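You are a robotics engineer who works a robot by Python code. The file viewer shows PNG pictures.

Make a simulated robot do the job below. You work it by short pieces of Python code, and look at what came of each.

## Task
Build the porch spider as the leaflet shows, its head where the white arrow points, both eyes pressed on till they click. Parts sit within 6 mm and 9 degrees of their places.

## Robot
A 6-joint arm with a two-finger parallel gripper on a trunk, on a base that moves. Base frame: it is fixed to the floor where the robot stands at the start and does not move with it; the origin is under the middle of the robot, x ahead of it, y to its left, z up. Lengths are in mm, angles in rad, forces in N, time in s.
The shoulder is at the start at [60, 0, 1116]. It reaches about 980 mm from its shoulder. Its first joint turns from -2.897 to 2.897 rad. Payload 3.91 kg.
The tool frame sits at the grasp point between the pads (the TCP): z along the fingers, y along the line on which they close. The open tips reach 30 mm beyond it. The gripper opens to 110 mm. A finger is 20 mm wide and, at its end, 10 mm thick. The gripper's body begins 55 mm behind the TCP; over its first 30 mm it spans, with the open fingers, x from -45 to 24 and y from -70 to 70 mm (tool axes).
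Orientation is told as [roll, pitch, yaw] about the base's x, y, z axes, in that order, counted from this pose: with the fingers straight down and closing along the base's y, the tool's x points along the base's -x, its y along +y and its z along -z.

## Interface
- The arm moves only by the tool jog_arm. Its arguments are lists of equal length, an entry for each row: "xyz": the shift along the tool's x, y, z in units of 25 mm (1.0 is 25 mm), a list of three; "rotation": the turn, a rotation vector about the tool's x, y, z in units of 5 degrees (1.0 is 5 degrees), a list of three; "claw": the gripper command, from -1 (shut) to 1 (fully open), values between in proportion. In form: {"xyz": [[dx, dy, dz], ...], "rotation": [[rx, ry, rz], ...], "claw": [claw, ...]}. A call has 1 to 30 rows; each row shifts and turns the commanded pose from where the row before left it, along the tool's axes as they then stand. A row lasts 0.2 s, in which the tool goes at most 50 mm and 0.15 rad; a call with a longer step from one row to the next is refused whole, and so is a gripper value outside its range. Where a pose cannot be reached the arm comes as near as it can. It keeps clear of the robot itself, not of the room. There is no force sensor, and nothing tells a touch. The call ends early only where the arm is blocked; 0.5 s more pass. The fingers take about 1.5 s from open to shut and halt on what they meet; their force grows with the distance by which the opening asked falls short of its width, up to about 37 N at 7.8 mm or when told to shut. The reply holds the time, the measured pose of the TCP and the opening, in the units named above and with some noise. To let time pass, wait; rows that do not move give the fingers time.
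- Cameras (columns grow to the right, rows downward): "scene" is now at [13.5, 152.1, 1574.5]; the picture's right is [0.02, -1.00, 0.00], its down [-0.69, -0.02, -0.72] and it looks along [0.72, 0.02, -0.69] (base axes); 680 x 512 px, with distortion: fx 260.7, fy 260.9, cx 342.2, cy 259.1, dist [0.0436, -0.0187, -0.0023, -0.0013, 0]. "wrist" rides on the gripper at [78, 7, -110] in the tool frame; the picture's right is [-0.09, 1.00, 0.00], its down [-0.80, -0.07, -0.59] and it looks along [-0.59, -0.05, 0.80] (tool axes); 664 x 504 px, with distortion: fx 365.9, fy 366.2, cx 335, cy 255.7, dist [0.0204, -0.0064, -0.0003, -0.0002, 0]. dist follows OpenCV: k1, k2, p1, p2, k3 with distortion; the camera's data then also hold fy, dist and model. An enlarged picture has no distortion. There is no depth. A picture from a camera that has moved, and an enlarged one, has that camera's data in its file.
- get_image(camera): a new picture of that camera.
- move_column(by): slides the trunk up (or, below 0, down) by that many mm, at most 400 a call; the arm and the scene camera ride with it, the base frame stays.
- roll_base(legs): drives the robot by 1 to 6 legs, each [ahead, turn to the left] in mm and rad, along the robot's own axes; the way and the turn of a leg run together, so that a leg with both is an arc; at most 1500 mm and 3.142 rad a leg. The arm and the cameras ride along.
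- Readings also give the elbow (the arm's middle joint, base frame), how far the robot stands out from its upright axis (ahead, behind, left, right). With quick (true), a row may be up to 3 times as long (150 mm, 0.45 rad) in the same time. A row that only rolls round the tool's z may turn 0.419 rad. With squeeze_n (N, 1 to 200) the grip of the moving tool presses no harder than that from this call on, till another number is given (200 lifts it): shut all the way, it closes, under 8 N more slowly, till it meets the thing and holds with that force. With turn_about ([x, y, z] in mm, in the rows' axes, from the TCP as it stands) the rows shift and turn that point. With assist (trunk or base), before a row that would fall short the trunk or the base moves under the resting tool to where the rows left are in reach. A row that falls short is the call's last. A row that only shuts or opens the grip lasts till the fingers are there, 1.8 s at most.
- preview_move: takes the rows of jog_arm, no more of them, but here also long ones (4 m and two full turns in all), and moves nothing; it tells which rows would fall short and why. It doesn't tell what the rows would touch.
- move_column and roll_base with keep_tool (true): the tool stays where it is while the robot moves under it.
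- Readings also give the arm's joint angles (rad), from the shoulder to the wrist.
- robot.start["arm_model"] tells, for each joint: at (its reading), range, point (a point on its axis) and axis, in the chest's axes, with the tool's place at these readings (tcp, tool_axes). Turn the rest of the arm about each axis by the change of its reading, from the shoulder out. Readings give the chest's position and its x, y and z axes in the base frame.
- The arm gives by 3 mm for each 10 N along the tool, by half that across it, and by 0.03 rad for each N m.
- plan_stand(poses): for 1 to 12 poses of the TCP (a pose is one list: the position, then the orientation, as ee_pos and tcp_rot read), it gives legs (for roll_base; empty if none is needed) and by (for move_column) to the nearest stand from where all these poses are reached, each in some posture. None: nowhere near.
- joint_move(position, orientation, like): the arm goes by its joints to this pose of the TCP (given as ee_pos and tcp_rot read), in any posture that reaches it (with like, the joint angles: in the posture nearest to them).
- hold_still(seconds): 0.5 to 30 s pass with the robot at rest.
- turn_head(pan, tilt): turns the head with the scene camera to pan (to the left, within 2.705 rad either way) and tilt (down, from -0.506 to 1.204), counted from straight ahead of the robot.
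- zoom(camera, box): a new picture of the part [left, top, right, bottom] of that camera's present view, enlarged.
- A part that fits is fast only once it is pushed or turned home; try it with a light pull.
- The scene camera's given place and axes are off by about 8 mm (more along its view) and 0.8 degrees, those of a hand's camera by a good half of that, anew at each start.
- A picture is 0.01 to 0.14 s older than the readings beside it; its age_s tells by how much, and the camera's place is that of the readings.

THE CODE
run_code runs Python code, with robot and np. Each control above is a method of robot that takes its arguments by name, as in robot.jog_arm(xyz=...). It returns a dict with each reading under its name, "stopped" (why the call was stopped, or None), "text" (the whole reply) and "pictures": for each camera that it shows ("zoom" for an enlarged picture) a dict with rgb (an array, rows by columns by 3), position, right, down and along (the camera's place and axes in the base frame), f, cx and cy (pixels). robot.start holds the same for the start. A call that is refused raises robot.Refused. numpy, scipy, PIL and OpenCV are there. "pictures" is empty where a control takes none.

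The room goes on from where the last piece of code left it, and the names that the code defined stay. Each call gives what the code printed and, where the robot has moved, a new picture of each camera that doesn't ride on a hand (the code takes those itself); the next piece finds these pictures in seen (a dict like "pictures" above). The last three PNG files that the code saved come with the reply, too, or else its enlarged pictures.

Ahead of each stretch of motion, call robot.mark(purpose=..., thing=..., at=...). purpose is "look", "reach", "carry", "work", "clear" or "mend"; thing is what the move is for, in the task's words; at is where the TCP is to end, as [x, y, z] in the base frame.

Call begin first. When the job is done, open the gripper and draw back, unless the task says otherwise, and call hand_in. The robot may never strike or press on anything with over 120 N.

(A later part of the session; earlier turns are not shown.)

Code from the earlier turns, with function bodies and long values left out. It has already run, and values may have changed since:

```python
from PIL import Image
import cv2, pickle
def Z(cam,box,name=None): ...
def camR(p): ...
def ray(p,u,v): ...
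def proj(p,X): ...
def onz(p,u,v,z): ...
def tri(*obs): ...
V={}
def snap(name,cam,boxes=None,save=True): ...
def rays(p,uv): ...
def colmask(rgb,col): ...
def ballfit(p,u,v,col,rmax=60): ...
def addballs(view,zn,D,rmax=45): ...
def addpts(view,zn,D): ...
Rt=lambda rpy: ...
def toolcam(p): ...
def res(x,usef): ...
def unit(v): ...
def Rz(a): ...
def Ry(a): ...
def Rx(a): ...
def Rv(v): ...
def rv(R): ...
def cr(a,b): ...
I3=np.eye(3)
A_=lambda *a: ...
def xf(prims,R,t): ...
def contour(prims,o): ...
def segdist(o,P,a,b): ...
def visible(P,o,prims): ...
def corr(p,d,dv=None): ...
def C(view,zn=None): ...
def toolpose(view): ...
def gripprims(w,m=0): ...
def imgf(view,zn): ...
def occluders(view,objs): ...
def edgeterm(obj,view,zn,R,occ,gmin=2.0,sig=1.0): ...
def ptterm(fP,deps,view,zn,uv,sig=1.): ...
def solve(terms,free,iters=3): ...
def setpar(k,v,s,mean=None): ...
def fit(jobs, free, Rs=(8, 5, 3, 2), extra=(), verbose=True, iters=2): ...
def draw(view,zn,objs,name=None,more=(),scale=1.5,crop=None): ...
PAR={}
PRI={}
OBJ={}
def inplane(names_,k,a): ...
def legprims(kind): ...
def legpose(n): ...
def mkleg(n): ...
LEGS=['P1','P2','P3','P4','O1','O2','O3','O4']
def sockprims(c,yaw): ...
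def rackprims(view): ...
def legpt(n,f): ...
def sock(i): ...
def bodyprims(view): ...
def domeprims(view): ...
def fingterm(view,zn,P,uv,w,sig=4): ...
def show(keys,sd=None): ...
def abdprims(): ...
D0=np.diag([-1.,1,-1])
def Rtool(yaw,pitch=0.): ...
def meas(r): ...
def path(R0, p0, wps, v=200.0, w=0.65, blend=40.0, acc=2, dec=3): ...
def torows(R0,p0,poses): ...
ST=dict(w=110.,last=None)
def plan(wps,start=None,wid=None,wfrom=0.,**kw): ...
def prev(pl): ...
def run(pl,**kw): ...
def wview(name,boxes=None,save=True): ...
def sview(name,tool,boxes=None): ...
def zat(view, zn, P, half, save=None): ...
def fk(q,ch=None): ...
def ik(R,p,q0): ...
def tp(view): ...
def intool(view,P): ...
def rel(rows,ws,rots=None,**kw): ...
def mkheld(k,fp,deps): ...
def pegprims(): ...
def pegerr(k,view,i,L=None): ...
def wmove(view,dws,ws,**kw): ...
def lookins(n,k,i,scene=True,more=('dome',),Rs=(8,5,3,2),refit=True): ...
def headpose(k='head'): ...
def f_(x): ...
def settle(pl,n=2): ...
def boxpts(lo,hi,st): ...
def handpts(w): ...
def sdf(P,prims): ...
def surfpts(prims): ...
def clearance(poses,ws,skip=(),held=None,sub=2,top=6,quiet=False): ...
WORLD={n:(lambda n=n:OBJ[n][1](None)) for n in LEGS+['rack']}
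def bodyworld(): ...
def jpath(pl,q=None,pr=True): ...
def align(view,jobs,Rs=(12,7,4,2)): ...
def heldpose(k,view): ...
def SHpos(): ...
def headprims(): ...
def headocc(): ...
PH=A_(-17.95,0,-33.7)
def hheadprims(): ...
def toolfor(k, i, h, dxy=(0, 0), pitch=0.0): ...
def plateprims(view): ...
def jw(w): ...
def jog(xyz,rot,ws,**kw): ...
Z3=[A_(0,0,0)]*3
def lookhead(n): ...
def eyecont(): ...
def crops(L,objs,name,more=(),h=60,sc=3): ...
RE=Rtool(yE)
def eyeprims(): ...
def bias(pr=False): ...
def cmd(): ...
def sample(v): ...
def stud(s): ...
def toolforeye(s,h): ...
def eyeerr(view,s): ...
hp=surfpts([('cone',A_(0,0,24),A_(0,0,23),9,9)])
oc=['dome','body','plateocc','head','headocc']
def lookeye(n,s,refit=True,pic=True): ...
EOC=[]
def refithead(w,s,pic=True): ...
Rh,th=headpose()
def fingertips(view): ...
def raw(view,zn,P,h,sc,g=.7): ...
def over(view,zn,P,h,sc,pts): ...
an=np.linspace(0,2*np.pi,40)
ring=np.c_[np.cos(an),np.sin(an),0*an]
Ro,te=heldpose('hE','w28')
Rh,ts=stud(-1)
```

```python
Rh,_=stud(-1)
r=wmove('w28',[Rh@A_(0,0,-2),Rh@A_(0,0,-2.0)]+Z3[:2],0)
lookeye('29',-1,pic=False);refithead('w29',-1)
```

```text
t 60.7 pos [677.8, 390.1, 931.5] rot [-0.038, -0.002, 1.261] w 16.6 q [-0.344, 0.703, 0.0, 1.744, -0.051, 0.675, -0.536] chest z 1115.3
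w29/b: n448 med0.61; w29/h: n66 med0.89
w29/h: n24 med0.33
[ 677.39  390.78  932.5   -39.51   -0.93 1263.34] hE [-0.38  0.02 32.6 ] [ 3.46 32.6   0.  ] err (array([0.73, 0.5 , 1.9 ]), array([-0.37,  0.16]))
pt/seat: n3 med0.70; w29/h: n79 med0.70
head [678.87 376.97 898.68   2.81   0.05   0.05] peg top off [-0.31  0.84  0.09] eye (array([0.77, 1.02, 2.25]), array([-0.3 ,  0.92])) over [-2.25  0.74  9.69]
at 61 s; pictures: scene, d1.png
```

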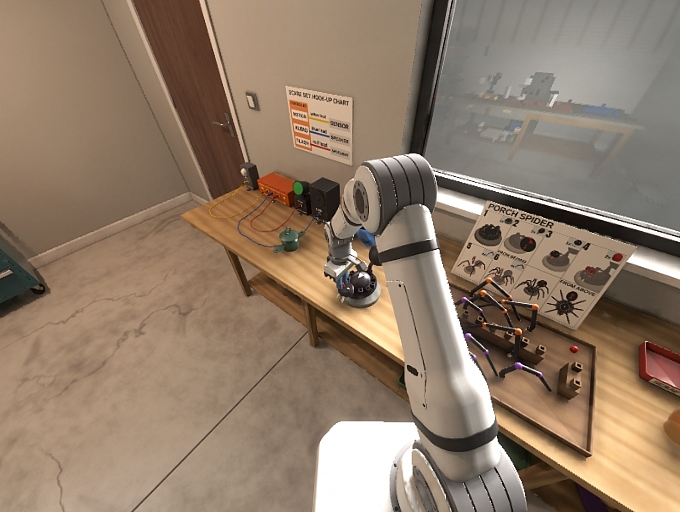

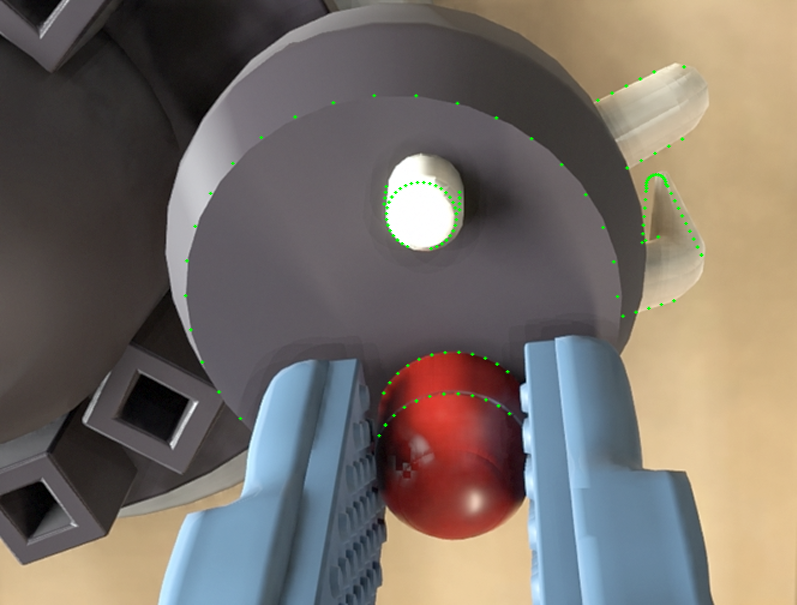

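```python
r=wmove('w29',[A_(-.4,-.3,4),A_(-.4,-.3,4),A_(-.3,-.2,2.2),A_(0,0,2.0)]+Z3[:2],0)
def refithead(w,s,pic=True,seat=.5):
    o2=oc+['hE']+EOC
    fit([(w,None,['body','plate'],o2)],['dv_'+w],Rs=(5,3),verbose=False)
    fit([(w,'b',['body','plate'],o2)],['dv_'+w],Rs=(4,3,2),verbose=False)
    PRI['head']=(PAR['head'].copy(),A_(2,2,2,.04,.04,.04))
    def pegtop():
        Rh,th=headpose();return (th+Rh@PH-sock(0)[0])/A_(.45,.45,seat)
    ex=[dict(deps=['head'],fn=pegtop,rob=5,tag=('pt','seat'))]
    fit([(w,None,['head'],o2)],['head'],Rs=(7,4),extra=ex,verbose=False)
    fit([(w,'h',['head'],o2)],['head'],Rs=(9,5,3,2),extra=ex)
    Rh,th=headpose();print('tool',tp(w),'head',PAR['head'][:3],PAR['head'][3:]*1e3,'peg top off',(th+Rh@PH-sock(0)[0]),'\neye',eyeerr(w,s),'over',(toolpose(w)[1]-cmd()[1]))
    if pic: draw(w,'h',['head','hE'],'d1.png',more=['headocc']+EOC,scale=1.2)
lookeye('30',-1,pic=False);refithead('w30',-1,seat=3)
```

```text
t 62.0 pos [677.9, 388.0, 932.8] rot [-0.036, 0.005, 1.264] w 16.6 q [-0.342, 0.695, 0.0, 1.752, -0.052, 0.679, -0.538] chest z 1115.7
w30/b: n425 med0.56; w30/h: n33 med0.76
w30/h: n24 med0.20
[ 677.45  388.75  933.54  -36.5     3.93 1263.41] hE [-0.54  0.01 32.6 ] [ 2.64 15.18  0.  ] err (array([0.09, 3.04, 3.  ]), array([-0.51,  1.67]))
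pt/seat: n3 med0.92; w30/h: n86 med0.51
tool [ 677.56  388.73  933.4   -36.3     3.75 1263.62] head [678.71 374.93 899.61] [2827.09   33.1     7.39] peg top off [-0.41  0.51  0.69] 
eye (array([0.36, 0.85, 1.45]), array([ 0.34, -0.64])) over [-1.02 -0.65 -1.79]
at 62 s; pictures: scene, d1.png
```

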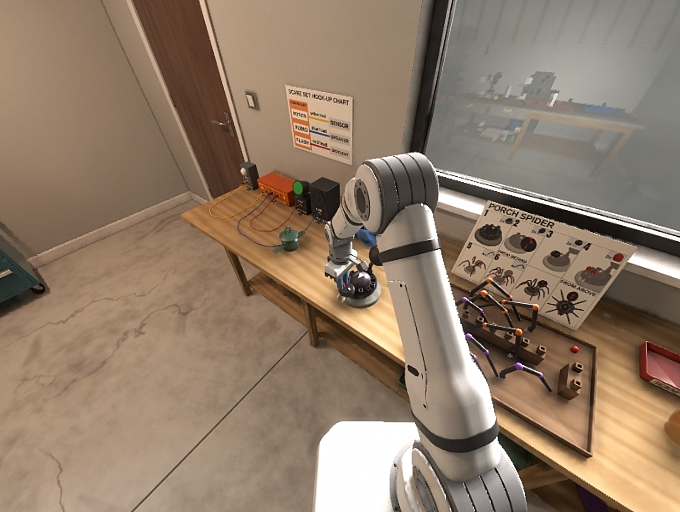

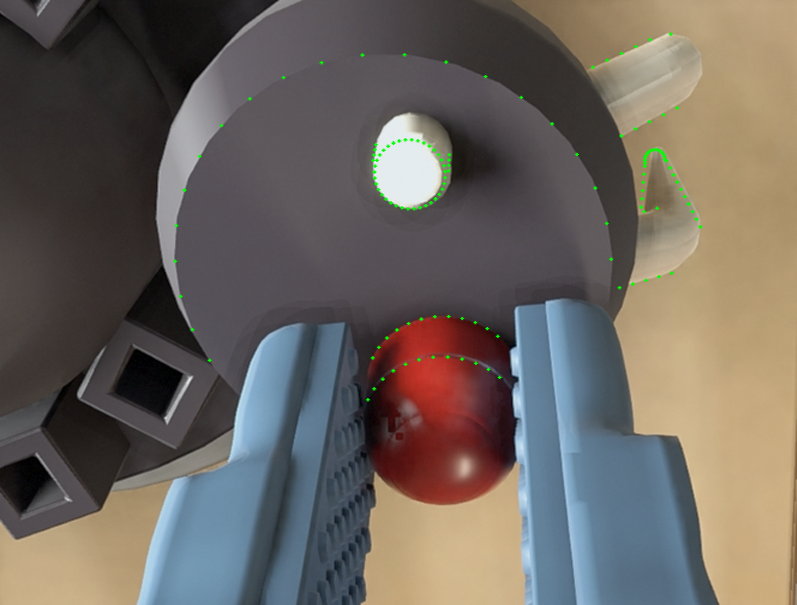

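```python
r=wmove('w30',[A_(-.3,.3,1.5),A_(0,0,1.5)]+Z3[:2],0)
lookeye('31',-1,pic=False);PAR['head'][2]+=toolpose('w31')[1][2]-toolpose('w30')[1][2];refithead('w31',-1,seat=5)
```

```text
t 62.9 pos [676.3, 388.5, 935.8] rot [-0.038, 0.007, 1.261] w 16.6 q [-0.344, 0.691, 0.0, 1.749, -0.056, 0.686, -0.532] chest z 1115.7
w31/b: n444 med0.58; w31/h: n40 med0.50
w31/h: n24 med0.20
[ 677.37  388.99  936.68  -37.71    4.82 1262.73] hE [-0.56  0.01 32.61] [ 2.92 12.76  0.  ] err (array([0.47, 0.7 , 4.73]), array([ 0.44, -0.57]))
pt/seat: n3 med1.12; w31/h: n88 med0.76
tool [ 677.48  389.02  936.58  -37.54    4.88 1262.58] head [678.67 375.16 902.78] [2827.01   32.35    9.32] peg top off [-0.5   0.69  3.84] 
eye (array([0.37, 0.82, 1.48]), array([ 0.47, -0.46])) over [-0.8  -0.67 -1.6 ]
at 63 s; pictures: scene, d1.png
```

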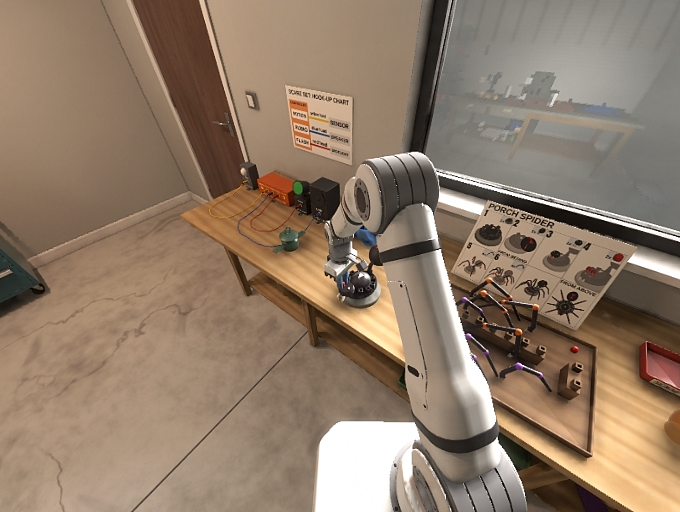

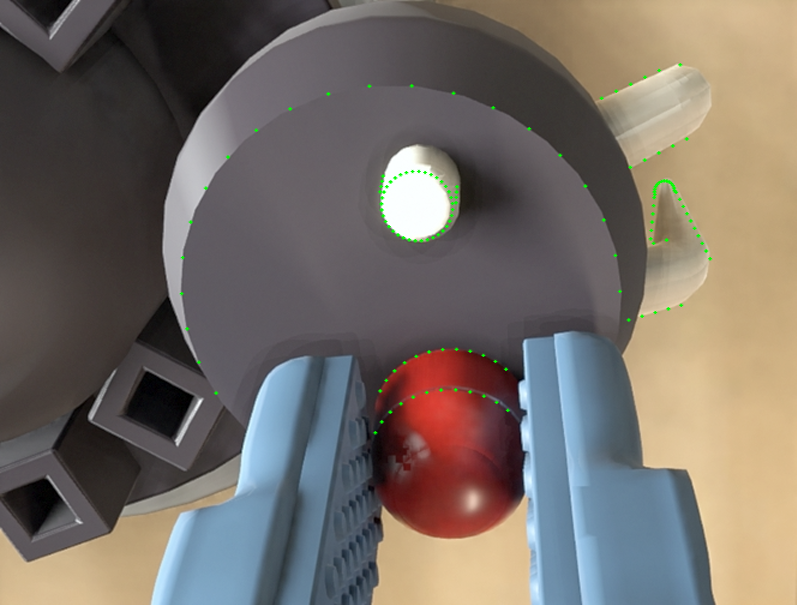

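```python
sample('w25') if False else None
r=wmove('w31',[A_(0,0,-3.2),A_(0,0,-3.2),A_(0,0,0),A_(0,0,0)],[0,0,0,0])
robot.mark(purpose='clear',thing='first eye',at=(toolpose('w31')[1]+A_(0,0,60)).tolist())
r=rel([[0,0,0]],[29])
lookeye('32',-1,refit=False,pic=False);PAR['head'][2]-=3.8;refithead('w32',-1,seat=.7)
pE=A_(*PAR['E2'],PAR['shE'][3]+32.6);Rc,pc=cmd()
wp=[(Rc,pc+A_(0,0,75)),(RE,A_(735,-200,1008)),(RE,pE+A_(-2,5,140)),(RE,pE+A_(0,0,36))]
pl=settle(plan(wp,start=(Rc,pc),wid=30,v=[170,235,235,150],blend=[40,60,50]),3)
Q=jpath(pl);_=prev(pl);clearance(pl['poses'],pl['ws']);clearance([(RE,pE)],[28])
```

```text
t 63.8 pos [678.2, 388.4, 932.4] rot [-0.039, 0.004, 1.262] w 16.6 q [-0.342, 0.698, 0.0, 1.751, -0.054, 0.677, -0.536] chest z 1115.8
t 64.6 pos [677.7, 387.7, 930.8] rot [-0.039, 0.004, 1.262] w 28.6 q [-0.34, 0.702, 0.0, 1.754, -0.054, 0.67, -0.536] chest z 1115.7
w32/b: n399 med0.59; w32/h: n51 med0.62
[ 678.06  387.83  929.67  -37.15    3.87 1263.43] hE [-0.56  0.01 32.61] [ 2.92 12.76  0.  ] err (array([-0.31,  1.68, -5.47]), array([ 0.45, -0.4 ]))
pt/seat: n3 med0.49; w32/h: n81 med0.57
tool [ 677.92  387.85  929.77  -37.29    3.9  1263.53] head [678.4  374.72 898.85] [2827.57   45.54   -3.65] peg top off [-0.22  0.54  0.17] 
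eye (array([-0.42,  1.25, -1.56]), array([-0.3 , -1.15])) over [-0.36 -1.84 -2.02]
q min [-0.35  0.41  0.    1.39 -0.05  0.67 -1.91] max [ 0.99  0.96  0.    2.03  0.    0.91 -0.53] max step [0.1  0.08 0.   0.11 0.01 0.05 0.1 ] end [ 0.99  0.96  0.    1.39  0.    0.79 -1.91]
27 rows: every row is in reach
clear: finger-head 7.9@0, finger-E2 25.2@23, finger-tray 32.8@23, finger-table 39.1@23, finger-body 42.8@0, finger-O3 45.3@15
clear: finger-table 3.1@0, finger-E2 5.1@0, finger-tray 18.2@0, hand-stand 33.2@0, hand-rack 53.7@0, finger-stand 55.8@0
at 65 s; pictures: scene, d1.png
```

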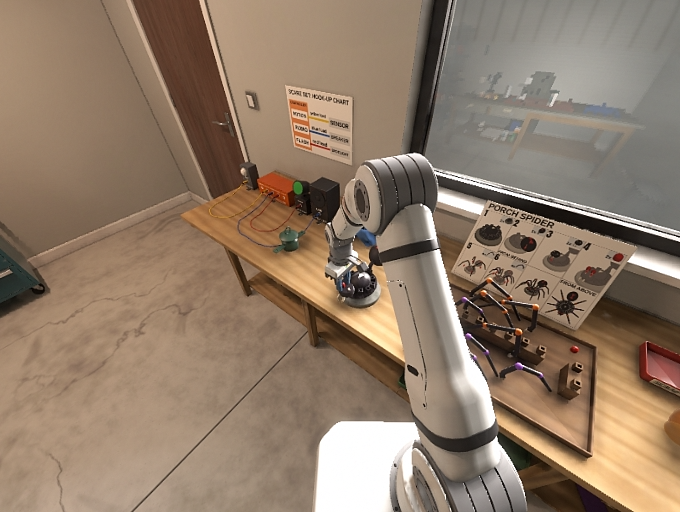

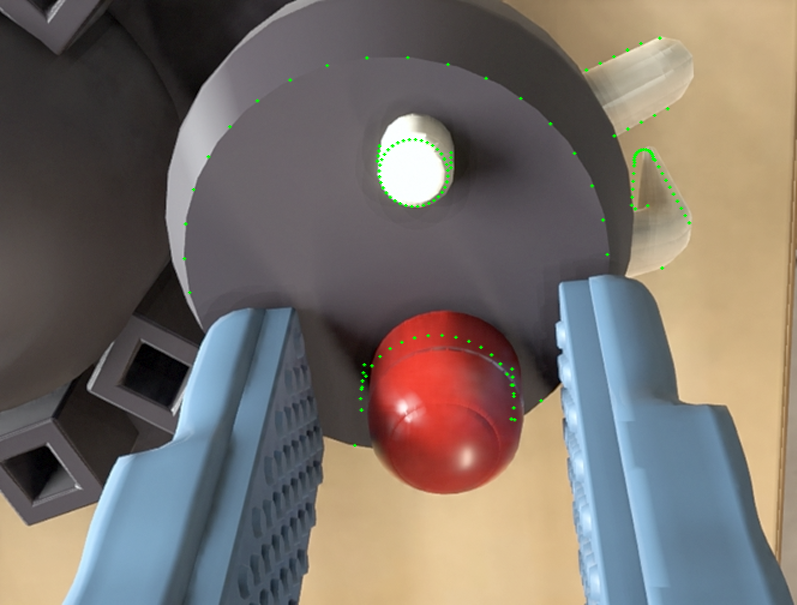

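```python
sample('w32')
robot.mark(purpose='reach',thing='second eye',at=pE.tolist())
r=run(pl);print(pl['poses'][-1][1])
wview('w33',save=False);zat('w33','a',A_(*PAR['E2'],812),20);V['w33']['z']['h']=Z('wrist',[400,130,664,330])
fit([('w33','a',['E2'],[])],['dv_w33'],Rs=(20,12,6,3));show(['dv_w33']);sample('w33');bias(True)
print(tp('w33'),intool('w33',A_(*PAR['E2'],PAR['shE'][3])))
sview('s33','w33');V['s33']['z']['body']=Z('scene',[318,250,402,313],'d2.png')
_=draw('w33','a',['E2'],'d1.png',scale=.8)
```

```text
t 70.1 pos [753.7, -343.3, 877.0] rot [-0.002, 0.002, 1.267] w 29.8 q [0.988, 0.956, 0.0, 1.395, -0.003, 0.789, -1.909] chest z 1115.7
[ 755.36 -341.22  875.63]
w33/a: n51 med0.52
dv_w33 [0.1081, -0.3845, 0.3037, 0.0002, 0.0001, 0.0] 
bias [-2.87 -0.08 -0.33  0.79 -0.67 -4.64] 
 [[ 1.2  -0.2   0.05 -1.88 -0.18  2.8 ]
 [ 0.57 -0.33 -0.03  1.19 -1.08  4.25]
 [ 0.6   1.33  0.04  4.08 -1.73  2.37]
 [-0.36  0.37 -0.18  3.2   3.82 -3.83]
 [-0.82  0.14  0.67  0.23 -0.59  0.98]
 [-0.27 -1.6  -1.64  1.47  1.66  1.57]
 [-0.91  0.29  1.07 -3.09 -1.32 -4.38]]
[ 754.01 -341.25  876.98   -2.52    3.39 1265.12] [-0.67 -1.11 69.95]
at 70 s; pictures: scene, d2.png, d1.png
```

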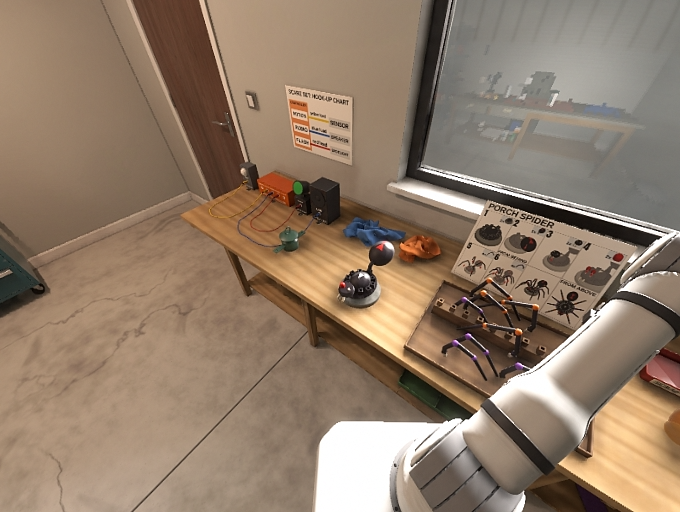

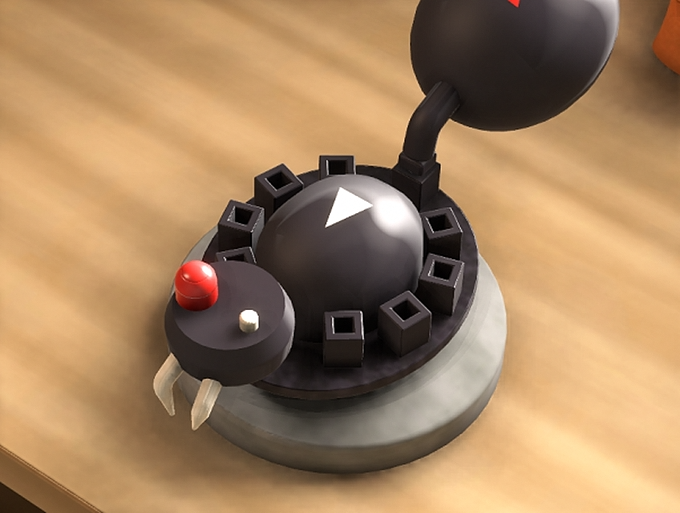

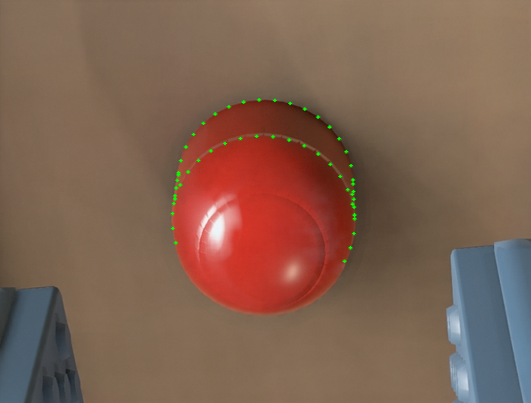

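```python
d=A_(-.67,-1.3,37.0)
r=rel([d*.2,d*.35,d*.3,d*.15,[0,0,0],[0,0,0],[0,0,0]],[26,26,26,26,24,0,0])
PAR['hE1']=PAR['hE'].copy()
wview('w34',save=False);zat('w34','a',A_(*PAR['E2'],812),20)
z_=toolpose('w34')[1][2]-PAR['shE'][3];print(z_,r['ee_pos'][2]-PAR['shE'][3])
setpar('hE',[0,0,z_,0,0,0],[1.5,.3,.6,.01,.02,1e-7])
sd=fit([('w34','a',['hE'],[])],['hE'],Rs=(14,8,3,2));show(['hE'],sd)
_=draw('w34','a',['hE'],'d1.png',scale=.8)
# first eye on the head, from the scene camera
setpar('e1',[0,0,0],[2,2,2])
OBJ['eyeon']=(['e1','head','shE'],lambda view:xf(eyeprims(),stud(-1)[0],stud(-1)[1]+stud(-1)[0]@PAR['e1']))
EOC=['eyeon']
fit([('s33','body',['body'],oc+EOC)],['dv_s33'],Rs=(3,2))
sd=fit([('s33','body',['eyeon'],[]),('w32','h',['eyeon'],[])],['e1'],Rs=(6,4,2));show(['e1'],sd)
```

```text
t 72.4 pos [753.3, -343.1, 839.0] rot [-0.002, 0.004, 1.267] w 17.1 q [0.988, 1.023, 0.0, 1.375, -0.003, 0.74, -1.909] chest z 1115.7
31.910680127328988 31.973384412546466
w34/a: n24 med0.50
hE [-0.459, 0.049, 31.951, 0.001, -0.037, 0.0] [0.272, 0.087, 0.568, 0.008, 0.008, 0.0]
s33/body: n390 med0.33
s33/body: n52 med0.26; w32/h: n51 med0.44
e1 [0.331, 0.392, 0.796] [0.06, 0.16, 0.317]
at 72 s; pictures: scene, d1.png
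```

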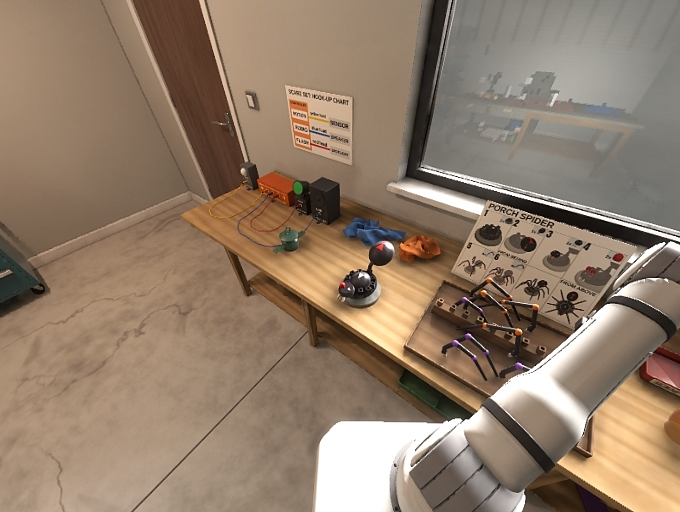

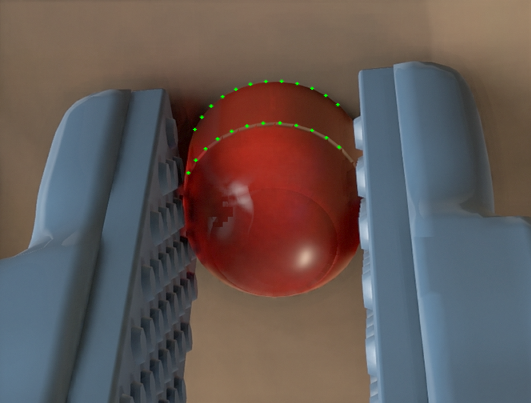

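```python
PAR['shE'][1]=9.55
setpar('hE',[-.46,0,31.95,0,0,0],[1.5,.3,.5,.008,.01,1e-7]);fit([('w34','a',['hE'],[])],['hE'],Rs=(3,2));show(['hE'])
del WORLD['E2']
WORLD['eyes']=lambda:[('cone',stud(s)[1]+A_(0,0,5),stud(s)[1]+A_(0,0,10),9,9) for s in ES]
ES=[-1]
Rc,pc=cmd();Rb,pb=toolforeye(1,17)
wp=[(Rc,pc+A_(-3,-2,165)),(Rb,A_(pb[0],pb[1]-50,1005)),(Rb,pb+A_(0,0,25)),(Rb,pb)]
pl=settle(plan(wp,start=(Rc,pc),v=[190,235,170,80],blend=[50,50,15]),3)
Q=jpath(pl);clearance(pl['poses'],pl['ws'],held=hp);clearance([toolforeye(1,-1)],[26],skip=['head'])
robot.mark(purpose='carry',thing='second eye',at=toolforeye(1,0)[1].tolist())
r=run(pl);print(pb)
lookeye('35',1,pic=False);refithead('w35',1);sample('w35')
```

```text
w34/a: n17 med0.45
hE [-0.403, 0.055, 31.962, -0.002, -0.004, 0.0] 
q min [-0.32  0.39  0.    1.38 -0.06  0.65 -1.91] max [ 0.99  1.02  0.    2.07  0.    0.95 -0.54] max step [0.1  0.07 0.   0.12 0.01 0.06 0.11] end [-0.32  0.63  0.    1.84 -0.06  0.65 -0.54]
clear: finger-eyes 11.5@24, finger-head 12.1@24, finger-table 14.6@0, held-eyes 16.1@24, held-head 18.3@24, held-table 20.6@0
clear: finger-eyes 13.4@0, finger-body 34.5@0, hand-eyes 66.9@0, finger-table 91.9@0, hand-body 100.0@0, finger-abd 117.0@0
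t 78.1 pos [666.7, 361.3, 946.9] rot [-0.047, 0.001, 1.254] w 17.1 q [-0.318, 0.625, 0.0, 1.843, -0.065, 0.646, -0.545] chest z 1115.7
[668.19 362.79 947.54]
w35/b: n350 med0.67; w35/h: n37 med0.46
w35/h: n23 med0.39
[ 667.38  362.48  947.01  -47.61   -0.84 1257.17] hE [-0.33  0.07 32.05] [ 1.77 -7.3   0.  ] err (array([ 0.71,  0.6 , 16.42]), array([0.22, 0.26]))
pt/seat: n3 med0.29; w35/h: n38 med0.32
tool [ 667.33  362.58  947.15  -47.49   -0.55 1256.79] head [678.36 374.9  898.74] [2816.53   50.11    7.18] peg top off [-0.3   0.12  0.15] 
eye (array([ 0.44,  0.92, 16.53]), array([-0.05,  0.89])) over [-0.86 -0.22 -0.39]
at 78 s; pictures: scene, d1.png
```

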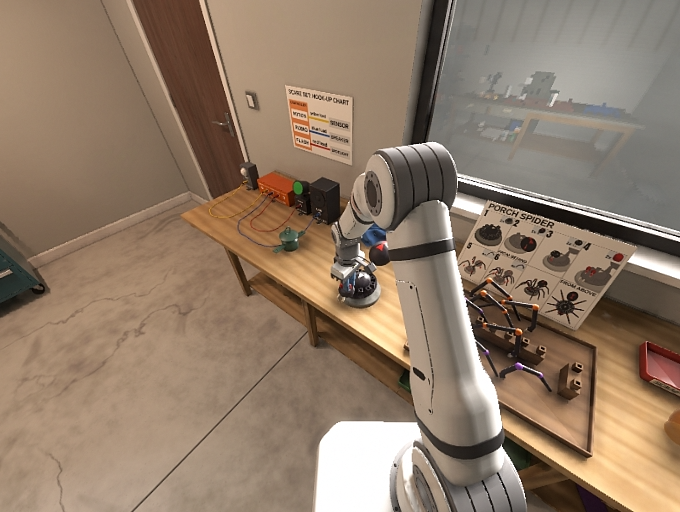

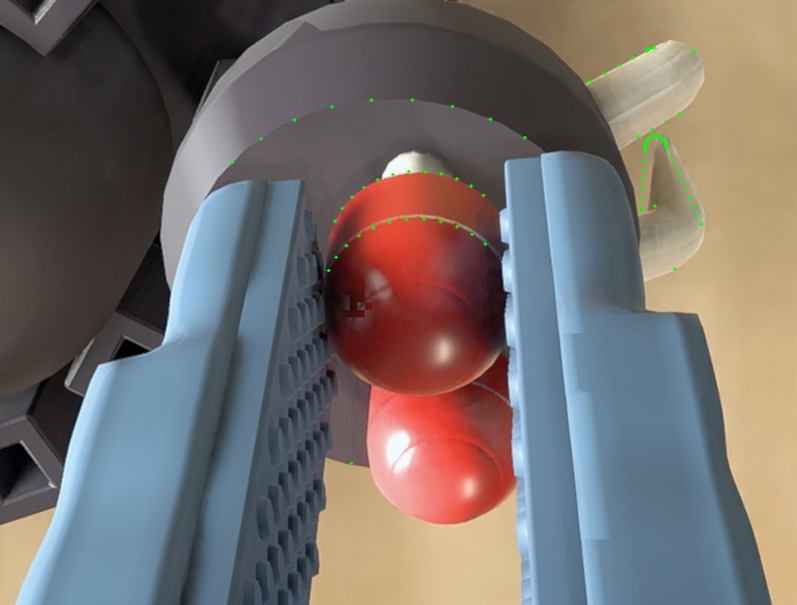

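```python
Rh,_=stud(1);d=Rh@A_(-.3,-.5,-12.5)
r=wmove('w35',[d*.35,d*.35,d*.2,d*.1]+Z3[:2],0)
lookeye('36',1,pic=False);refithead('w36',1)
```

```text
t 79.4 pos [669.0, 360.8, 934.3] rot [-0.047, -0.001, 1.254] w 17.1 q [-0.316, 0.649, 0.0, 1.845, -0.066, 0.621, -0.543] chest z 1115.7
w36/b: n335 med0.75; w36/h: n43 med0.88
w36/h: n24 med0.45
[ 669.27  361.96  934.01  -46.95   -1.46 1255.61] hE [-0.31  0.08 32.03] [ 1.97 -6.74  0.  ] err (array([-0.91,  0.79,  3.31]), array([-0.07,  0.91]))
pt/seat: n3 med0.44; w36/h: n45 med0.65
tool [ 669.08  361.89  934.3   -47.04   -1.42 1256.1 ] head [679.19 374.77 899.11] [2828.5    25.87   15.41] peg top off [-0.24  0.2   0.06] 
eye (array([0.35, 1.03, 3.06]), array([1.33, 1.35])) over [ 0.02 -0.96 -0.71]
at 79 s; pictures: scene, d1.png
```

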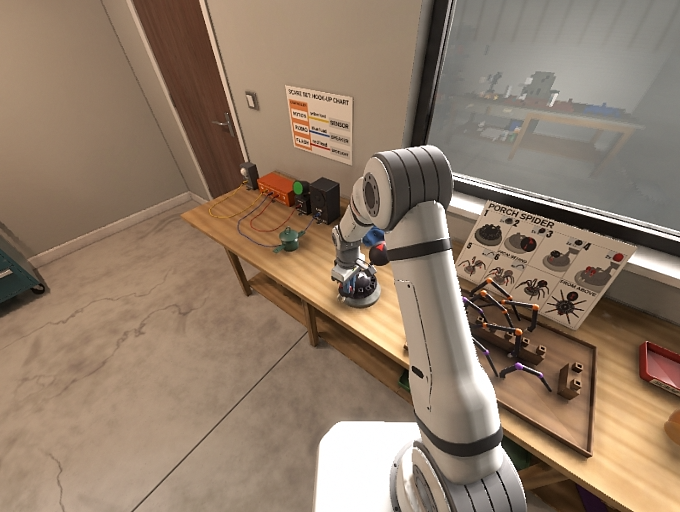

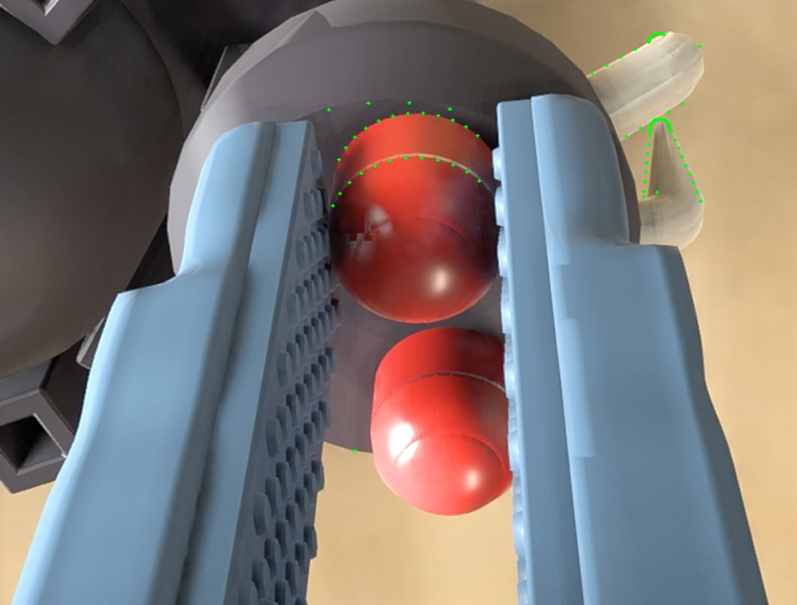

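```python
robot.mark(purpose='work',thing='second eye',at=toolforeye(1,0)[1].tolist())
Rh,_=stud(1)
r=wmove('w36',[Rh@A_(.4,.2,-3),Rh@A_(.3,.2,-3.3),Rh@A_(0,0,-3)]+Z3[:2],0)
_hp=OBJ['head']
def refithead(w,s,pic=True,seat=.5):
    o2=oc+['hE']+EOC
    fit([(w,None,['body','plate'],o2)],['dv_'+w],Rs=(5,3),verbose=False)
    fit([(w,'b',['body','plate'],o2)],['dv_'+w],Rs=(4,3,2),verbose=False)
    PRI['head']=(PAR['head'].copy(),A_(2,2,2,.04,.04,.04))
    def pegtop():
        Rh,th=headpose();return (th+Rh@PH-sock(0)[0])/A_(.45,.45,seat)
    ex=[dict(deps=['head'],fn=pegtop,rob=5,tag=('pt','seat'))]
    fit([(w,None,['head','eyeon'],o2)],['head'],Rs=(7,4),extra=ex,verbose=False)
    fit([(w,'h',['head','eyeon'],o2)],['head'],Rs=(9,5,3,2),extra=ex)
    Rh,th=headpose();print('tool',tp(w),'head',PAR['head'][:3],PAR['head'][3:]*1e3,'peg top off',(th+Rh@PH-sock(0)[0]),'\neye',eyeerr(w,s),'over',(toolpose(w)[1]-cmd()[1]))
    if pic: draw(w,'h',['head','hE','eyeon'],'d1.png',more=['headocc'],scale=1.2)
lookeye('37',1,pic=False);refithead('w37',1)
```

```text
t 80.5 pos [668.7, 360.2, 932.1] rot [-0.049, -0.005, 1.256] w 17.1 q [-0.316, 0.653, 0.0, 1.848, -0.065, 0.609, -0.545] chest z 1116.2
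w37/b: n337 med0.62; w37/h: n33 med0.90
w37/h: n24 med0.44
[ 667.48  361.31  932.11  -50.55   -6.92 1255.82] hE [-0.32  0.07 32.03] [ 1.74 -7.12  0.  ] err (array([1.62, 1.86, 0.9 ]), array([1.52, 1.68]))
pt/seat: n3 med0.60; w37/h: n74 med0.44
tool [ 667.41  361.26  932.07  -50.82   -6.76 1256.58] head [677.72 374.46 898.35] [2823.03   51.2    -7.89] peg top off [-0.7   0.27 -0.22] 
eye (array([0.21, 1.18, 2.05]), array([0.08, 0.36])) over [-1.04 -1.21  6.37]
at 81 s; pictures: scene, d1.png
```

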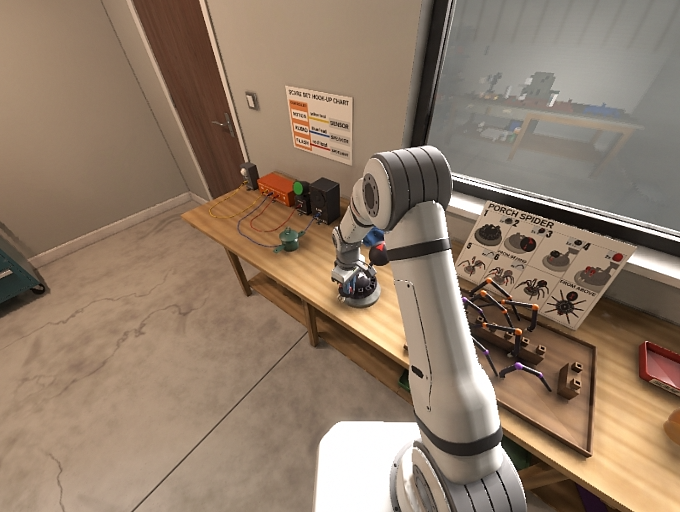

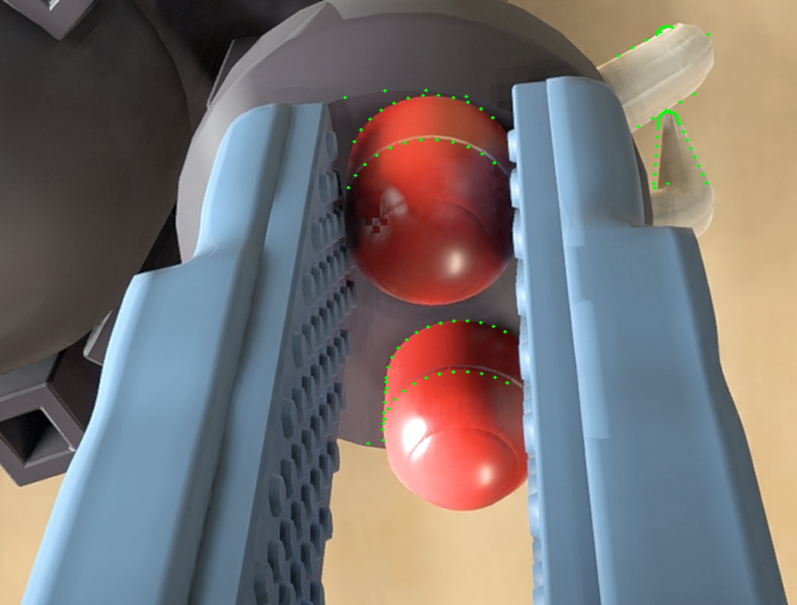

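```python
r=wmove('w37',[A_(0,0,4),A_(0,0,4),A_(0,0,2),A_(0,0,1.3)]+Z3[:2],0)
lookeye('38',1,pic=False);hz=PAR['head'].copy();refithead('w38',1,seat=5)
```

```text
t 81.8 pos [667.2, 360.0, 936.6] rot [-0.045, -0.001, 1.255] w 17.1 q [-0.314, 0.644, 0.0, 1.847, -0.063, 0.625, -0.548] chest z 1115.8
w38/b: n339 med0.58; w38/h: n16 med0.35
w38/h: n24 med0.51
[ 668.05  360.82  936.14  -44.93   -2.77 1254.46] hE [-0.35  0.08 32.05] [ 1.84 -7.71  0.  ] err (array([-0.55,  1.47,  6.06]), array([-0.25,  0.15]))
pt/seat: n3 med0.82; w38/h: n72 med0.48
tool [ 668.07  360.83  936.11  -44.97   -2.79 1254.53] head [678.3  374.49 901.36] [2833.4    35.45    0.9 ] peg top off [-0.64  0.37  2.49] 
eye (array([0.34, 1.66, 2.86]), array([0.66, 0.63])) over [-0.44 -1.7  -0.89]
at 82 s; pictures: scene, d1.png
```

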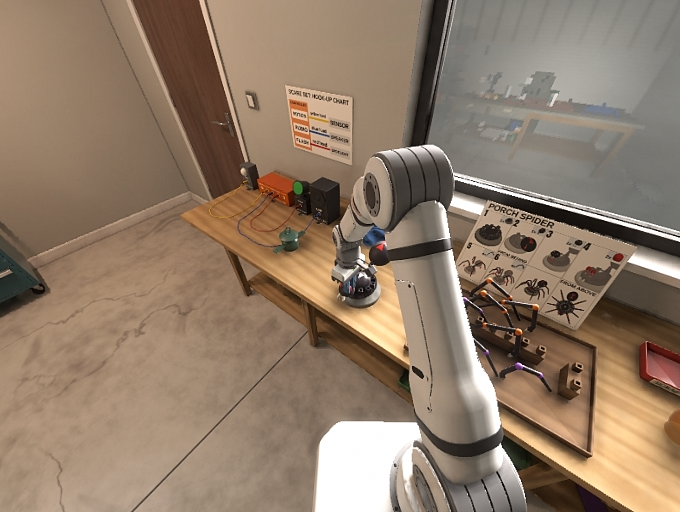

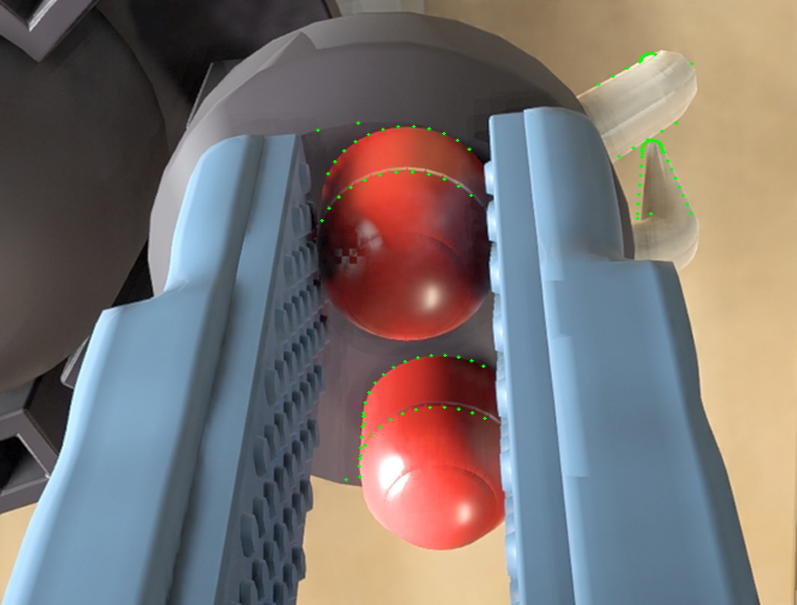

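```python
def rewarp(view,zn,f=2000,c=(330,480),size=(660,700)):
    p=V[view]['z'][zn];s=f/p['f'];M=np.array([[s,0,c[0]-s*p['cx']],[0,s,c[1]-s*p['cy']]]);return cv2.warpAffine(p['rgb'],M,size,flags=cv2.INTER_CUBIC)
ims=[rewarp(v,'h',1500,(290,400),(520,560)) for v in('w36','w37','w38')]
g=[cv2.cvtColor(i,cv2.COLOR_RGB2GRAY) for i in ims]
an_=lambda a,b:(255*(np.dstack([a,b,b])/255.)**.6).astype(np.uint8)
Image.fromarray(np.hstack([an_(g[0],g[1]),an_(g[1],g[2])])).save('d1.png')
```

```text
at 82 s; pictures: d1.png
```

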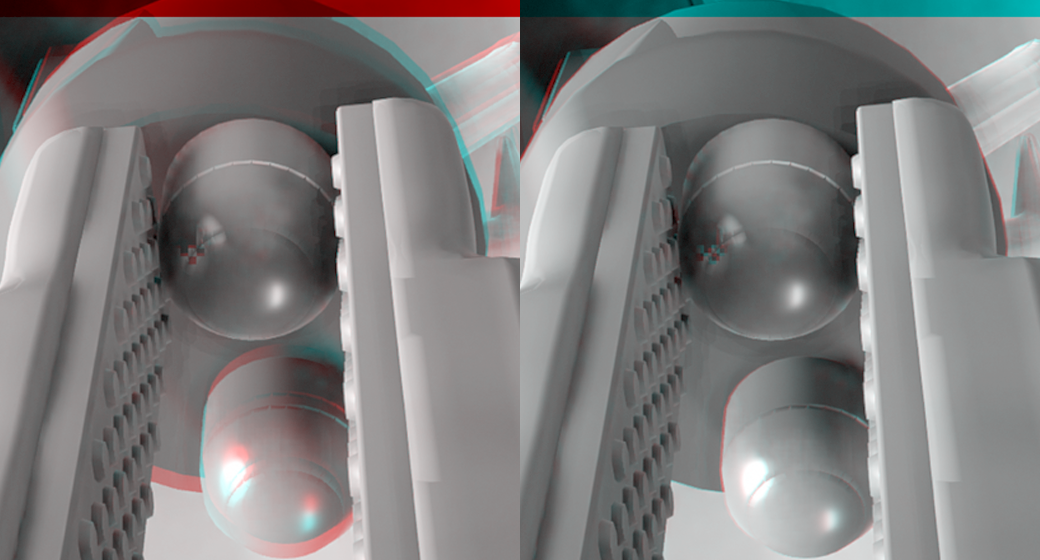

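```python
r=wmove('w38',[A_(.3,.5,-2.8),A_(0,0,-2.6),A_(0,0,0)],0)
robot.mark(purpose='clear',thing='second eye',at=(toolpose('w38')[1]+A_(0,0,60)).tolist())
r=rel([[0,0,0]],[29]);ES=[-1,1]
lookeye('39',1,refit=False,pic=False);PAR['head'][2]-=2.8;refithead('w39',1,seat=.7,pic=False);sample('w39')
sview('s39','w39');V['s39']['z']['leaf']=Z('scene',[440,190,650,348],'d2.png')
V['s0']['z']['leaf']=z_=None
```

```text
t 82.5 pos [668.7, 360.1, 933.2] rot [-0.045, -0.001, 1.255] w 17.1 q [-0.314, 0.653, 0.0, 1.843, -0.065, 0.62, -0.546] chest z 1116.0
t 83.2 pos [669.8, 361.5, 930.3] rot [-0.045, -0.001, 1.255] w 28.9 q [-0.314, 0.658, 0.0, 1.841, -0.065, 0.618, -0.546] chest z 1115.8
w39/b: n318 med0.64; w39/h: n15 med0.77
[ 669.03  361.55  930.62  -43.84   -0.38 1254.86] hE [-0.35  0.08 32.05] [ 1.84 -7.71  0.  ] err (array([-0.12,  0.75, -2.65]), array([0.59, 0.5 ]))
pt/seat: n3 med1.08; w39/h: n67 med0.44
tool [ 669.05  361.54  930.54  -43.89   -0.38 1255.13] head [677.91 374.4  899.52] [2818.94   49.52  -18.23] peg top off [-0.48  0.48  0.92] 
eye (array([-0.76,  0.62, -0.58]), array([-0.22, -0.56])) over [ 0.24 -1.47 -1.06]
at 83 s; pictures: scene, d2.png
```

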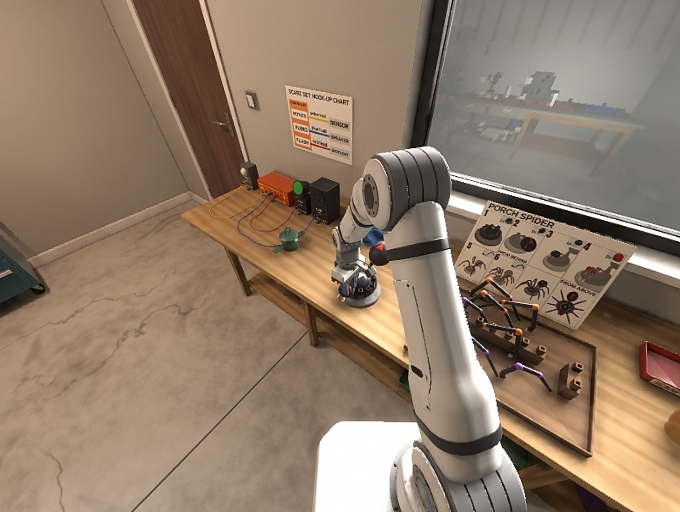

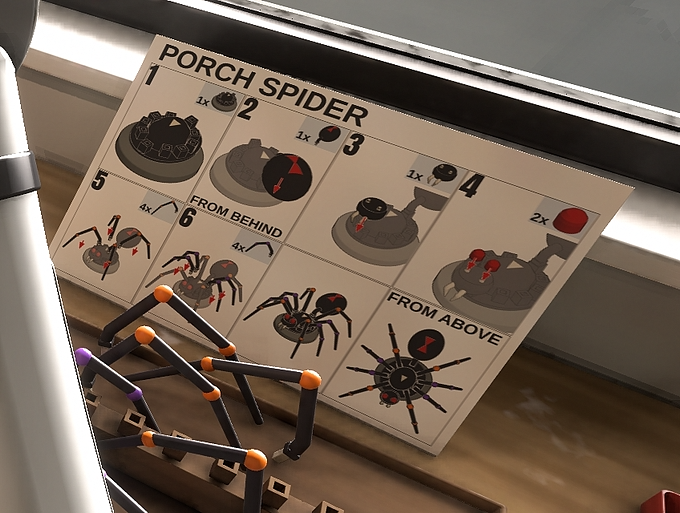

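```python
zl=dict(V['s0']['z']['far']);zl.update(f=1418.0,cx=-159.9,cy=507.2);V['s0']['z']['leaf']=zl
TL,e1_=tri((C('s0','leaf'),92,29),(C('s39','leaf'),156,35));TR,e2_=tri((C('s0','leaf'),650,109),(C('s39','leaf'),635,187))
BR=onz(C('s39','leaf'),437,455,803);BL=onz(C('s0','leaf'),23,386,803);print(TL,e1_,TR,e2_,BL,BR)
u_=unit(BL-BR);v_=(TL+TR-BL-BR)/2;v_-=u_*(v_@u_);h_=np.linalg.norm(v_);v_/=h_
_leaf=[('obox',(BL+BR)/2+v_*h_/2,np.c_[u_,v_,cr(u_,v_)],A_(np.linalg.norm(BL-BR)/2+5,h_/2+5,6))]
PAR['shP'][4:]=[107.8,-57.2];PAR['shO'][4:]=[150.5,-60.5]
show(['shP','shO','LS','stP','stO']+LEGS)
PAR['LS'][7:9]=[5.6,5.6]
def gripT(kind,fr,th,zg=19.):
    # tool pose in the leg's frame: femur point at fraction fr sits at tool z=zg; th>0 leans the hand's top towards the foot
    sh=PAR['sh'+kind];Hp=A_(0,0,PAR['LS'][4]);G=Hp+(A_(sh[0],0,sh[1])-Hp)*fr
    R=Ry(th)@D0;return R,G-R[:,2]*zg
def graspose(n,fr,th,zg=19.):
    R,t=legpose(n);Rg,pg=gripT(n[0],fr,th,zg);return R@Rg,t+R@pg
for n,skip in(('O1',[]),('O3',['O1']),('O2',['O1','O3']),('O4',['O1','O3','O2']),('O2',['O1']),('O4',['O1'])):
    for fr,th in((.4,0),(.55,0),(.55,.15),(.65,.1)):
        R,p=graspose(n,fr,th)
        L=clearance([(R,p-R[:,2]*70),(R,p)],[22,22],skip=skip+[n],sub=5,top=3,quiet=True)
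        own=sdf(handpts(22)[1]@R.T+p,OBJ[n][1](None)).min()
        print(n,skip,fr,th,'own-hand %.0f'%own,', '.join(f'{a[0]}-{a[1]} {d:.1f}' for a,(d,i) in L))
```

```text
[1101.73  -14.73 1072.36] [0.41 0.41] [ 982.42 -416.63 1064.19] [0.7 0.7] [977.47  30.22 803.  ] [ 841.4  -368.01  803.  ]
shP [40.154, 56.961, 83.942, 19.046, 107.8, -57.2] 
shO [53.174, 87.97, 113.941, 32.612, 150.5, -60.5] 
LS [4.053, 17.074, 6.526, 6.505, 17.364, 6.322, 6.008, 5.326, 4.628, 5.256, 3.772, 8.835, 7.348] 
stP [825.086, 0.407] 
stO [825.222, 0.29] 
P1 [600.66, 27.847, -1.857] 
P2 [637.018, -6.203, -1.969] 
P3 [585.27, -129.602, -1.482] 
P4 [769.675, 11.176, -1.821] 
O1 [665.67, -162.431, 1.307] 
O2 [793.221, -25.694, -1.834] 
O3 [774.849, -217.144, 1.275] 
O4 [857.167, -43.566, -1.834] 
O1 [] 0.4 0 own-hand 23 finger-rack 0.2, finger-P3 41.5, hand-P3 46.0
O1 [] 0.55 0 own-hand 33 finger-rack 6.9, finger-P3 43.7, hand-O3 52.8
O1 [] 0.55 0.15 own-hand 30 finger-rack 5.7, finger-P3 43.9, hand-O3 53.0
O1 [] 0.65 0.1 own-hand 39 finger-rack 13.8, finger-P3 45.7, hand-O3 57.5
O3 ['O1'] 0.4 0 own-hand 23 finger-O2 37.7, finger-O4 38.6, finger-rack 53.5
O3 ['O1'] 0.55 0 own-hand 33 finger-O2 41.5, finger-O4 42.3, finger-rack 57.1
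O3 ['O1'] 0.55 0.15 own-hand 30 finger-O2 41.4, finger-O4 42.2, finger-rack 57.5
O3 ['O1'] 0.65 0.1 own-hand 39 finger-O2 43.9, finger-O4 44.7, finger-rack 59.5
O2 ['O1', 'O3'] 0.4 0 own-hand 23 finger-P4 -2.6, finger-rack 22.6, hand-O4 23.3
O2 ['O1', 'O3'] 0.55 0 own-hand 33 finger-P4 3.1, finger-rack 26.3, finger-O4 30.9
O2 ['O1', 'O3'] 0.55 0.15 own-hand 30 finger-P4 3.1, finger-rack 26.4, finger-O4 29.5
O2 ['O1', 'O3'] 0.65 0.1 own-hand 39 finger-P4 3.2, finger-rack 28.4, finger-O4 29.0
O4 ['O1', 'O3', 'O2'] 0.4 0 own-hand 23 finger-tray 43.9, hand-P4 48.6, finger-table 55.1
O4 ['O1', 'O3', 'O2'] 0.55 0 own-hand 33 finger-tray 56.3, hand-P4 58.0, finger-P4 62.1
O4 ['O1', 'O3', 'O2'] 0.55 0.15 own-hand 30 finger-tray 57.4, hand-P4 61.6, finger-P4 62.6
O4 ['O1', 'O3', 'O2'] 0.65 0.1 own-hand 39 finger-P4 64.4, finger-tray 65.3, hand-P4 67.6
O2 ['O1'] 0.4 0 own-hand 23 finger-P4 -2.6, finger-rack 22.6, hand-O4 23.3
O2 ['O1'] 0.55 0 own-hand 33 finger-P4 3.1, finger-rack 26.3, finger-O4 30.9
O2 ['O1'] 0.55 0.15 own-hand 30 finger-P4 3.1, finger-rack 26.4, finger-O4 29.5
O2 ['O1'] 0.65 0.1 own-hand 39 finger-P4 3.2, finger-rack 28.4, finger-O4 29.0
O4 ['O1'] 0.4 0 own-hand 23 hand-O2 22.9, finger-O2 31.3, finger-O3 37.3
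O4 ['O1'] 0.55 0 own-hand 33 finger-O2 30.5, hand-O2 33.4, finger-O3 41.1
O4 ['O1'] 0.55 0.15 own-hand 30 finger-O2 29.3, hand-O2 30.4, finger-O3 41.0
O4 ['O1'] 0.65 0.1 own-hand 39 finger-O2 28.8, hand-O2 38.7, finger-O3 43.6
at 83 s; pictures: none, as the robot has not moved
```

```python
GR={'O':(.6,-.1,19.),'P':(.47,-.05,19.)}
def placepose(kind,i,h=0.):
    S,y=sock(i);Rg,pg=gripT(kind,*GR[kind]);R=Rz(y);return R@Rg,S+A_(0,0,h)+R@pg
def seatedleg(kind,i): 
    S,y=sock(i);return xf(legprims(kind),Rz(y),S)
q_=np.array(ST['last']['joint angles'])
W0=dict(WORLD)
for kind,i in(('O',1),('O',9),('O',4),('O',6),('P',2),('P',3),('P',7),('P',8)):
    R,p=placepose(kind,i);q0_=q_.copy();q0_[6]=(.346-sock(i)[1]+.3+np.pi)%(2*np.pi)-np.pi
    q,e=ik(R,p,q0_);L=clearance([(R,p)],[22],top=3,quiet=True)
    print(kind,i,q,round(e,2),', '.join(f'{a[0]}-{a[1]} {d:.1f}' for a,(d,_) in L))
    WORLD[f'L{i}']=lambda kind=kind,i=i:seatedleg(kind,i)
WORLD.clear();WORLD.update(W0)
for n in LEGS:
    R,p=graspose(n,*GR[n[0]]);q0_=q_.copy();q0_[0]=.6;q0_[4]=0;q0_[6]=.346-PAR[n][2]-.6
    q,e=ik(R,p,q0_);L=clearance([(R,p-R[:,2]*70),(R,p)],[22,22],skip=[n]+([k for k in LEGS if k[0]=='O'] if n[0]=='P' else []),sub=5,top=3,quiet=True)
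    print(n,q,round(e,2),', '.join(f'{a[0]}-{a[1]} {d:.1f}' for a,(d,i) in L))
```

```text
O 1 [-0.22  0.66  0.    1.78  0.03  0.79 -2.96] 0.0 finger-head 10.1, finger-eyes 10.8, finger-body 50.1
O 9 [-0.29  0.77  0.    1.57  0.14  0.81 -1.63] 0.0 finger-head 10.1, finger-eyes 10.4, hand-L1 48.2
O 4 [-0.1   0.78  0.    1.54 -0.14  0.81  1.49] 0.0 finger-abd 18.2, finger-body 50.1, hand-abd 65.3
O 6 [-0.18  0.89  0.    1.32 -0.02  0.84  0.2 ] 0.0 finger-abd 18.2, hand-L4 46.0, finger-body 50.1
P 2 [-0.16  0.71  0.    1.76 -0.03  0.71  2.7 ] 0.0 finger-L1 5.6, hand-L1 14.5, hand-L4 24.0
P 3 [-0.11  0.76  0.    1.67 -0.07  0.73  2.07] 0.0 finger-L4 5.5, finger-L2 7.9, hand-L4 14.5
P 7 [-0.23  0.91  0.    1.34  0.02  0.84 -0.39] 0.0 finger-L6 5.5, hand-L6 14.5, hand-L9 24.1
P 8 [-0.27  0.87  0.    1.44  0.06  0.81 -0.98] 0.0 finger-L9 5.6, finger-L7 7.9, hand-L9 14.5
P1 [ 0.14  0.63  0.    2.27 -0.75  0.61  2.76] 0.0 finger-P2 16.0, finger-table 44.8, finger-tray 44.9
P2 [ 0.25  0.67  0.    2.14 -0.68  0.67  2.67] 0.0 finger-P1 7.3, hand-P1 37.6, finger-table 44.8
P3 [ 0.57  0.59  0.    2.41 -1.59  0.43  2.82] 0.0 hand-P1 20.8, finger-P2 25.5, hand-P2 34.9
P4 [ 0.23  0.83  0.    1.73 -0.59  0.84  2.39] 0.0 finger-rack -6.1, finger-table 44.8, hand-rack 49.2
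O1 [ 0.94  0.67  0.    1.97  0.58  0.72 -2.39] 0.0 finger-rack 10.7, finger-P3 44.0, hand-O3 54.9
O2 [ 0.34  0.8   0.    1.69 -0.52  0.84  2.22] 0.0 finger-P4 3.1, finger-rack 26.8, finger-O4 31.0
O3 [ 0.91  0.87  0.    1.53  0.48  0.91 -2.18] 0.0 finger-O2 42.9, finger-O4 43.8, finger-rack 58.7
O4 [ 0.37  0.92  0.    1.42 -0.47  0.95  2.11] 0.0 finger-O2 30.6, hand-O2 39.1, finger-O3 42.6
at 83 s; pictures: none, as the robot has not moved
```

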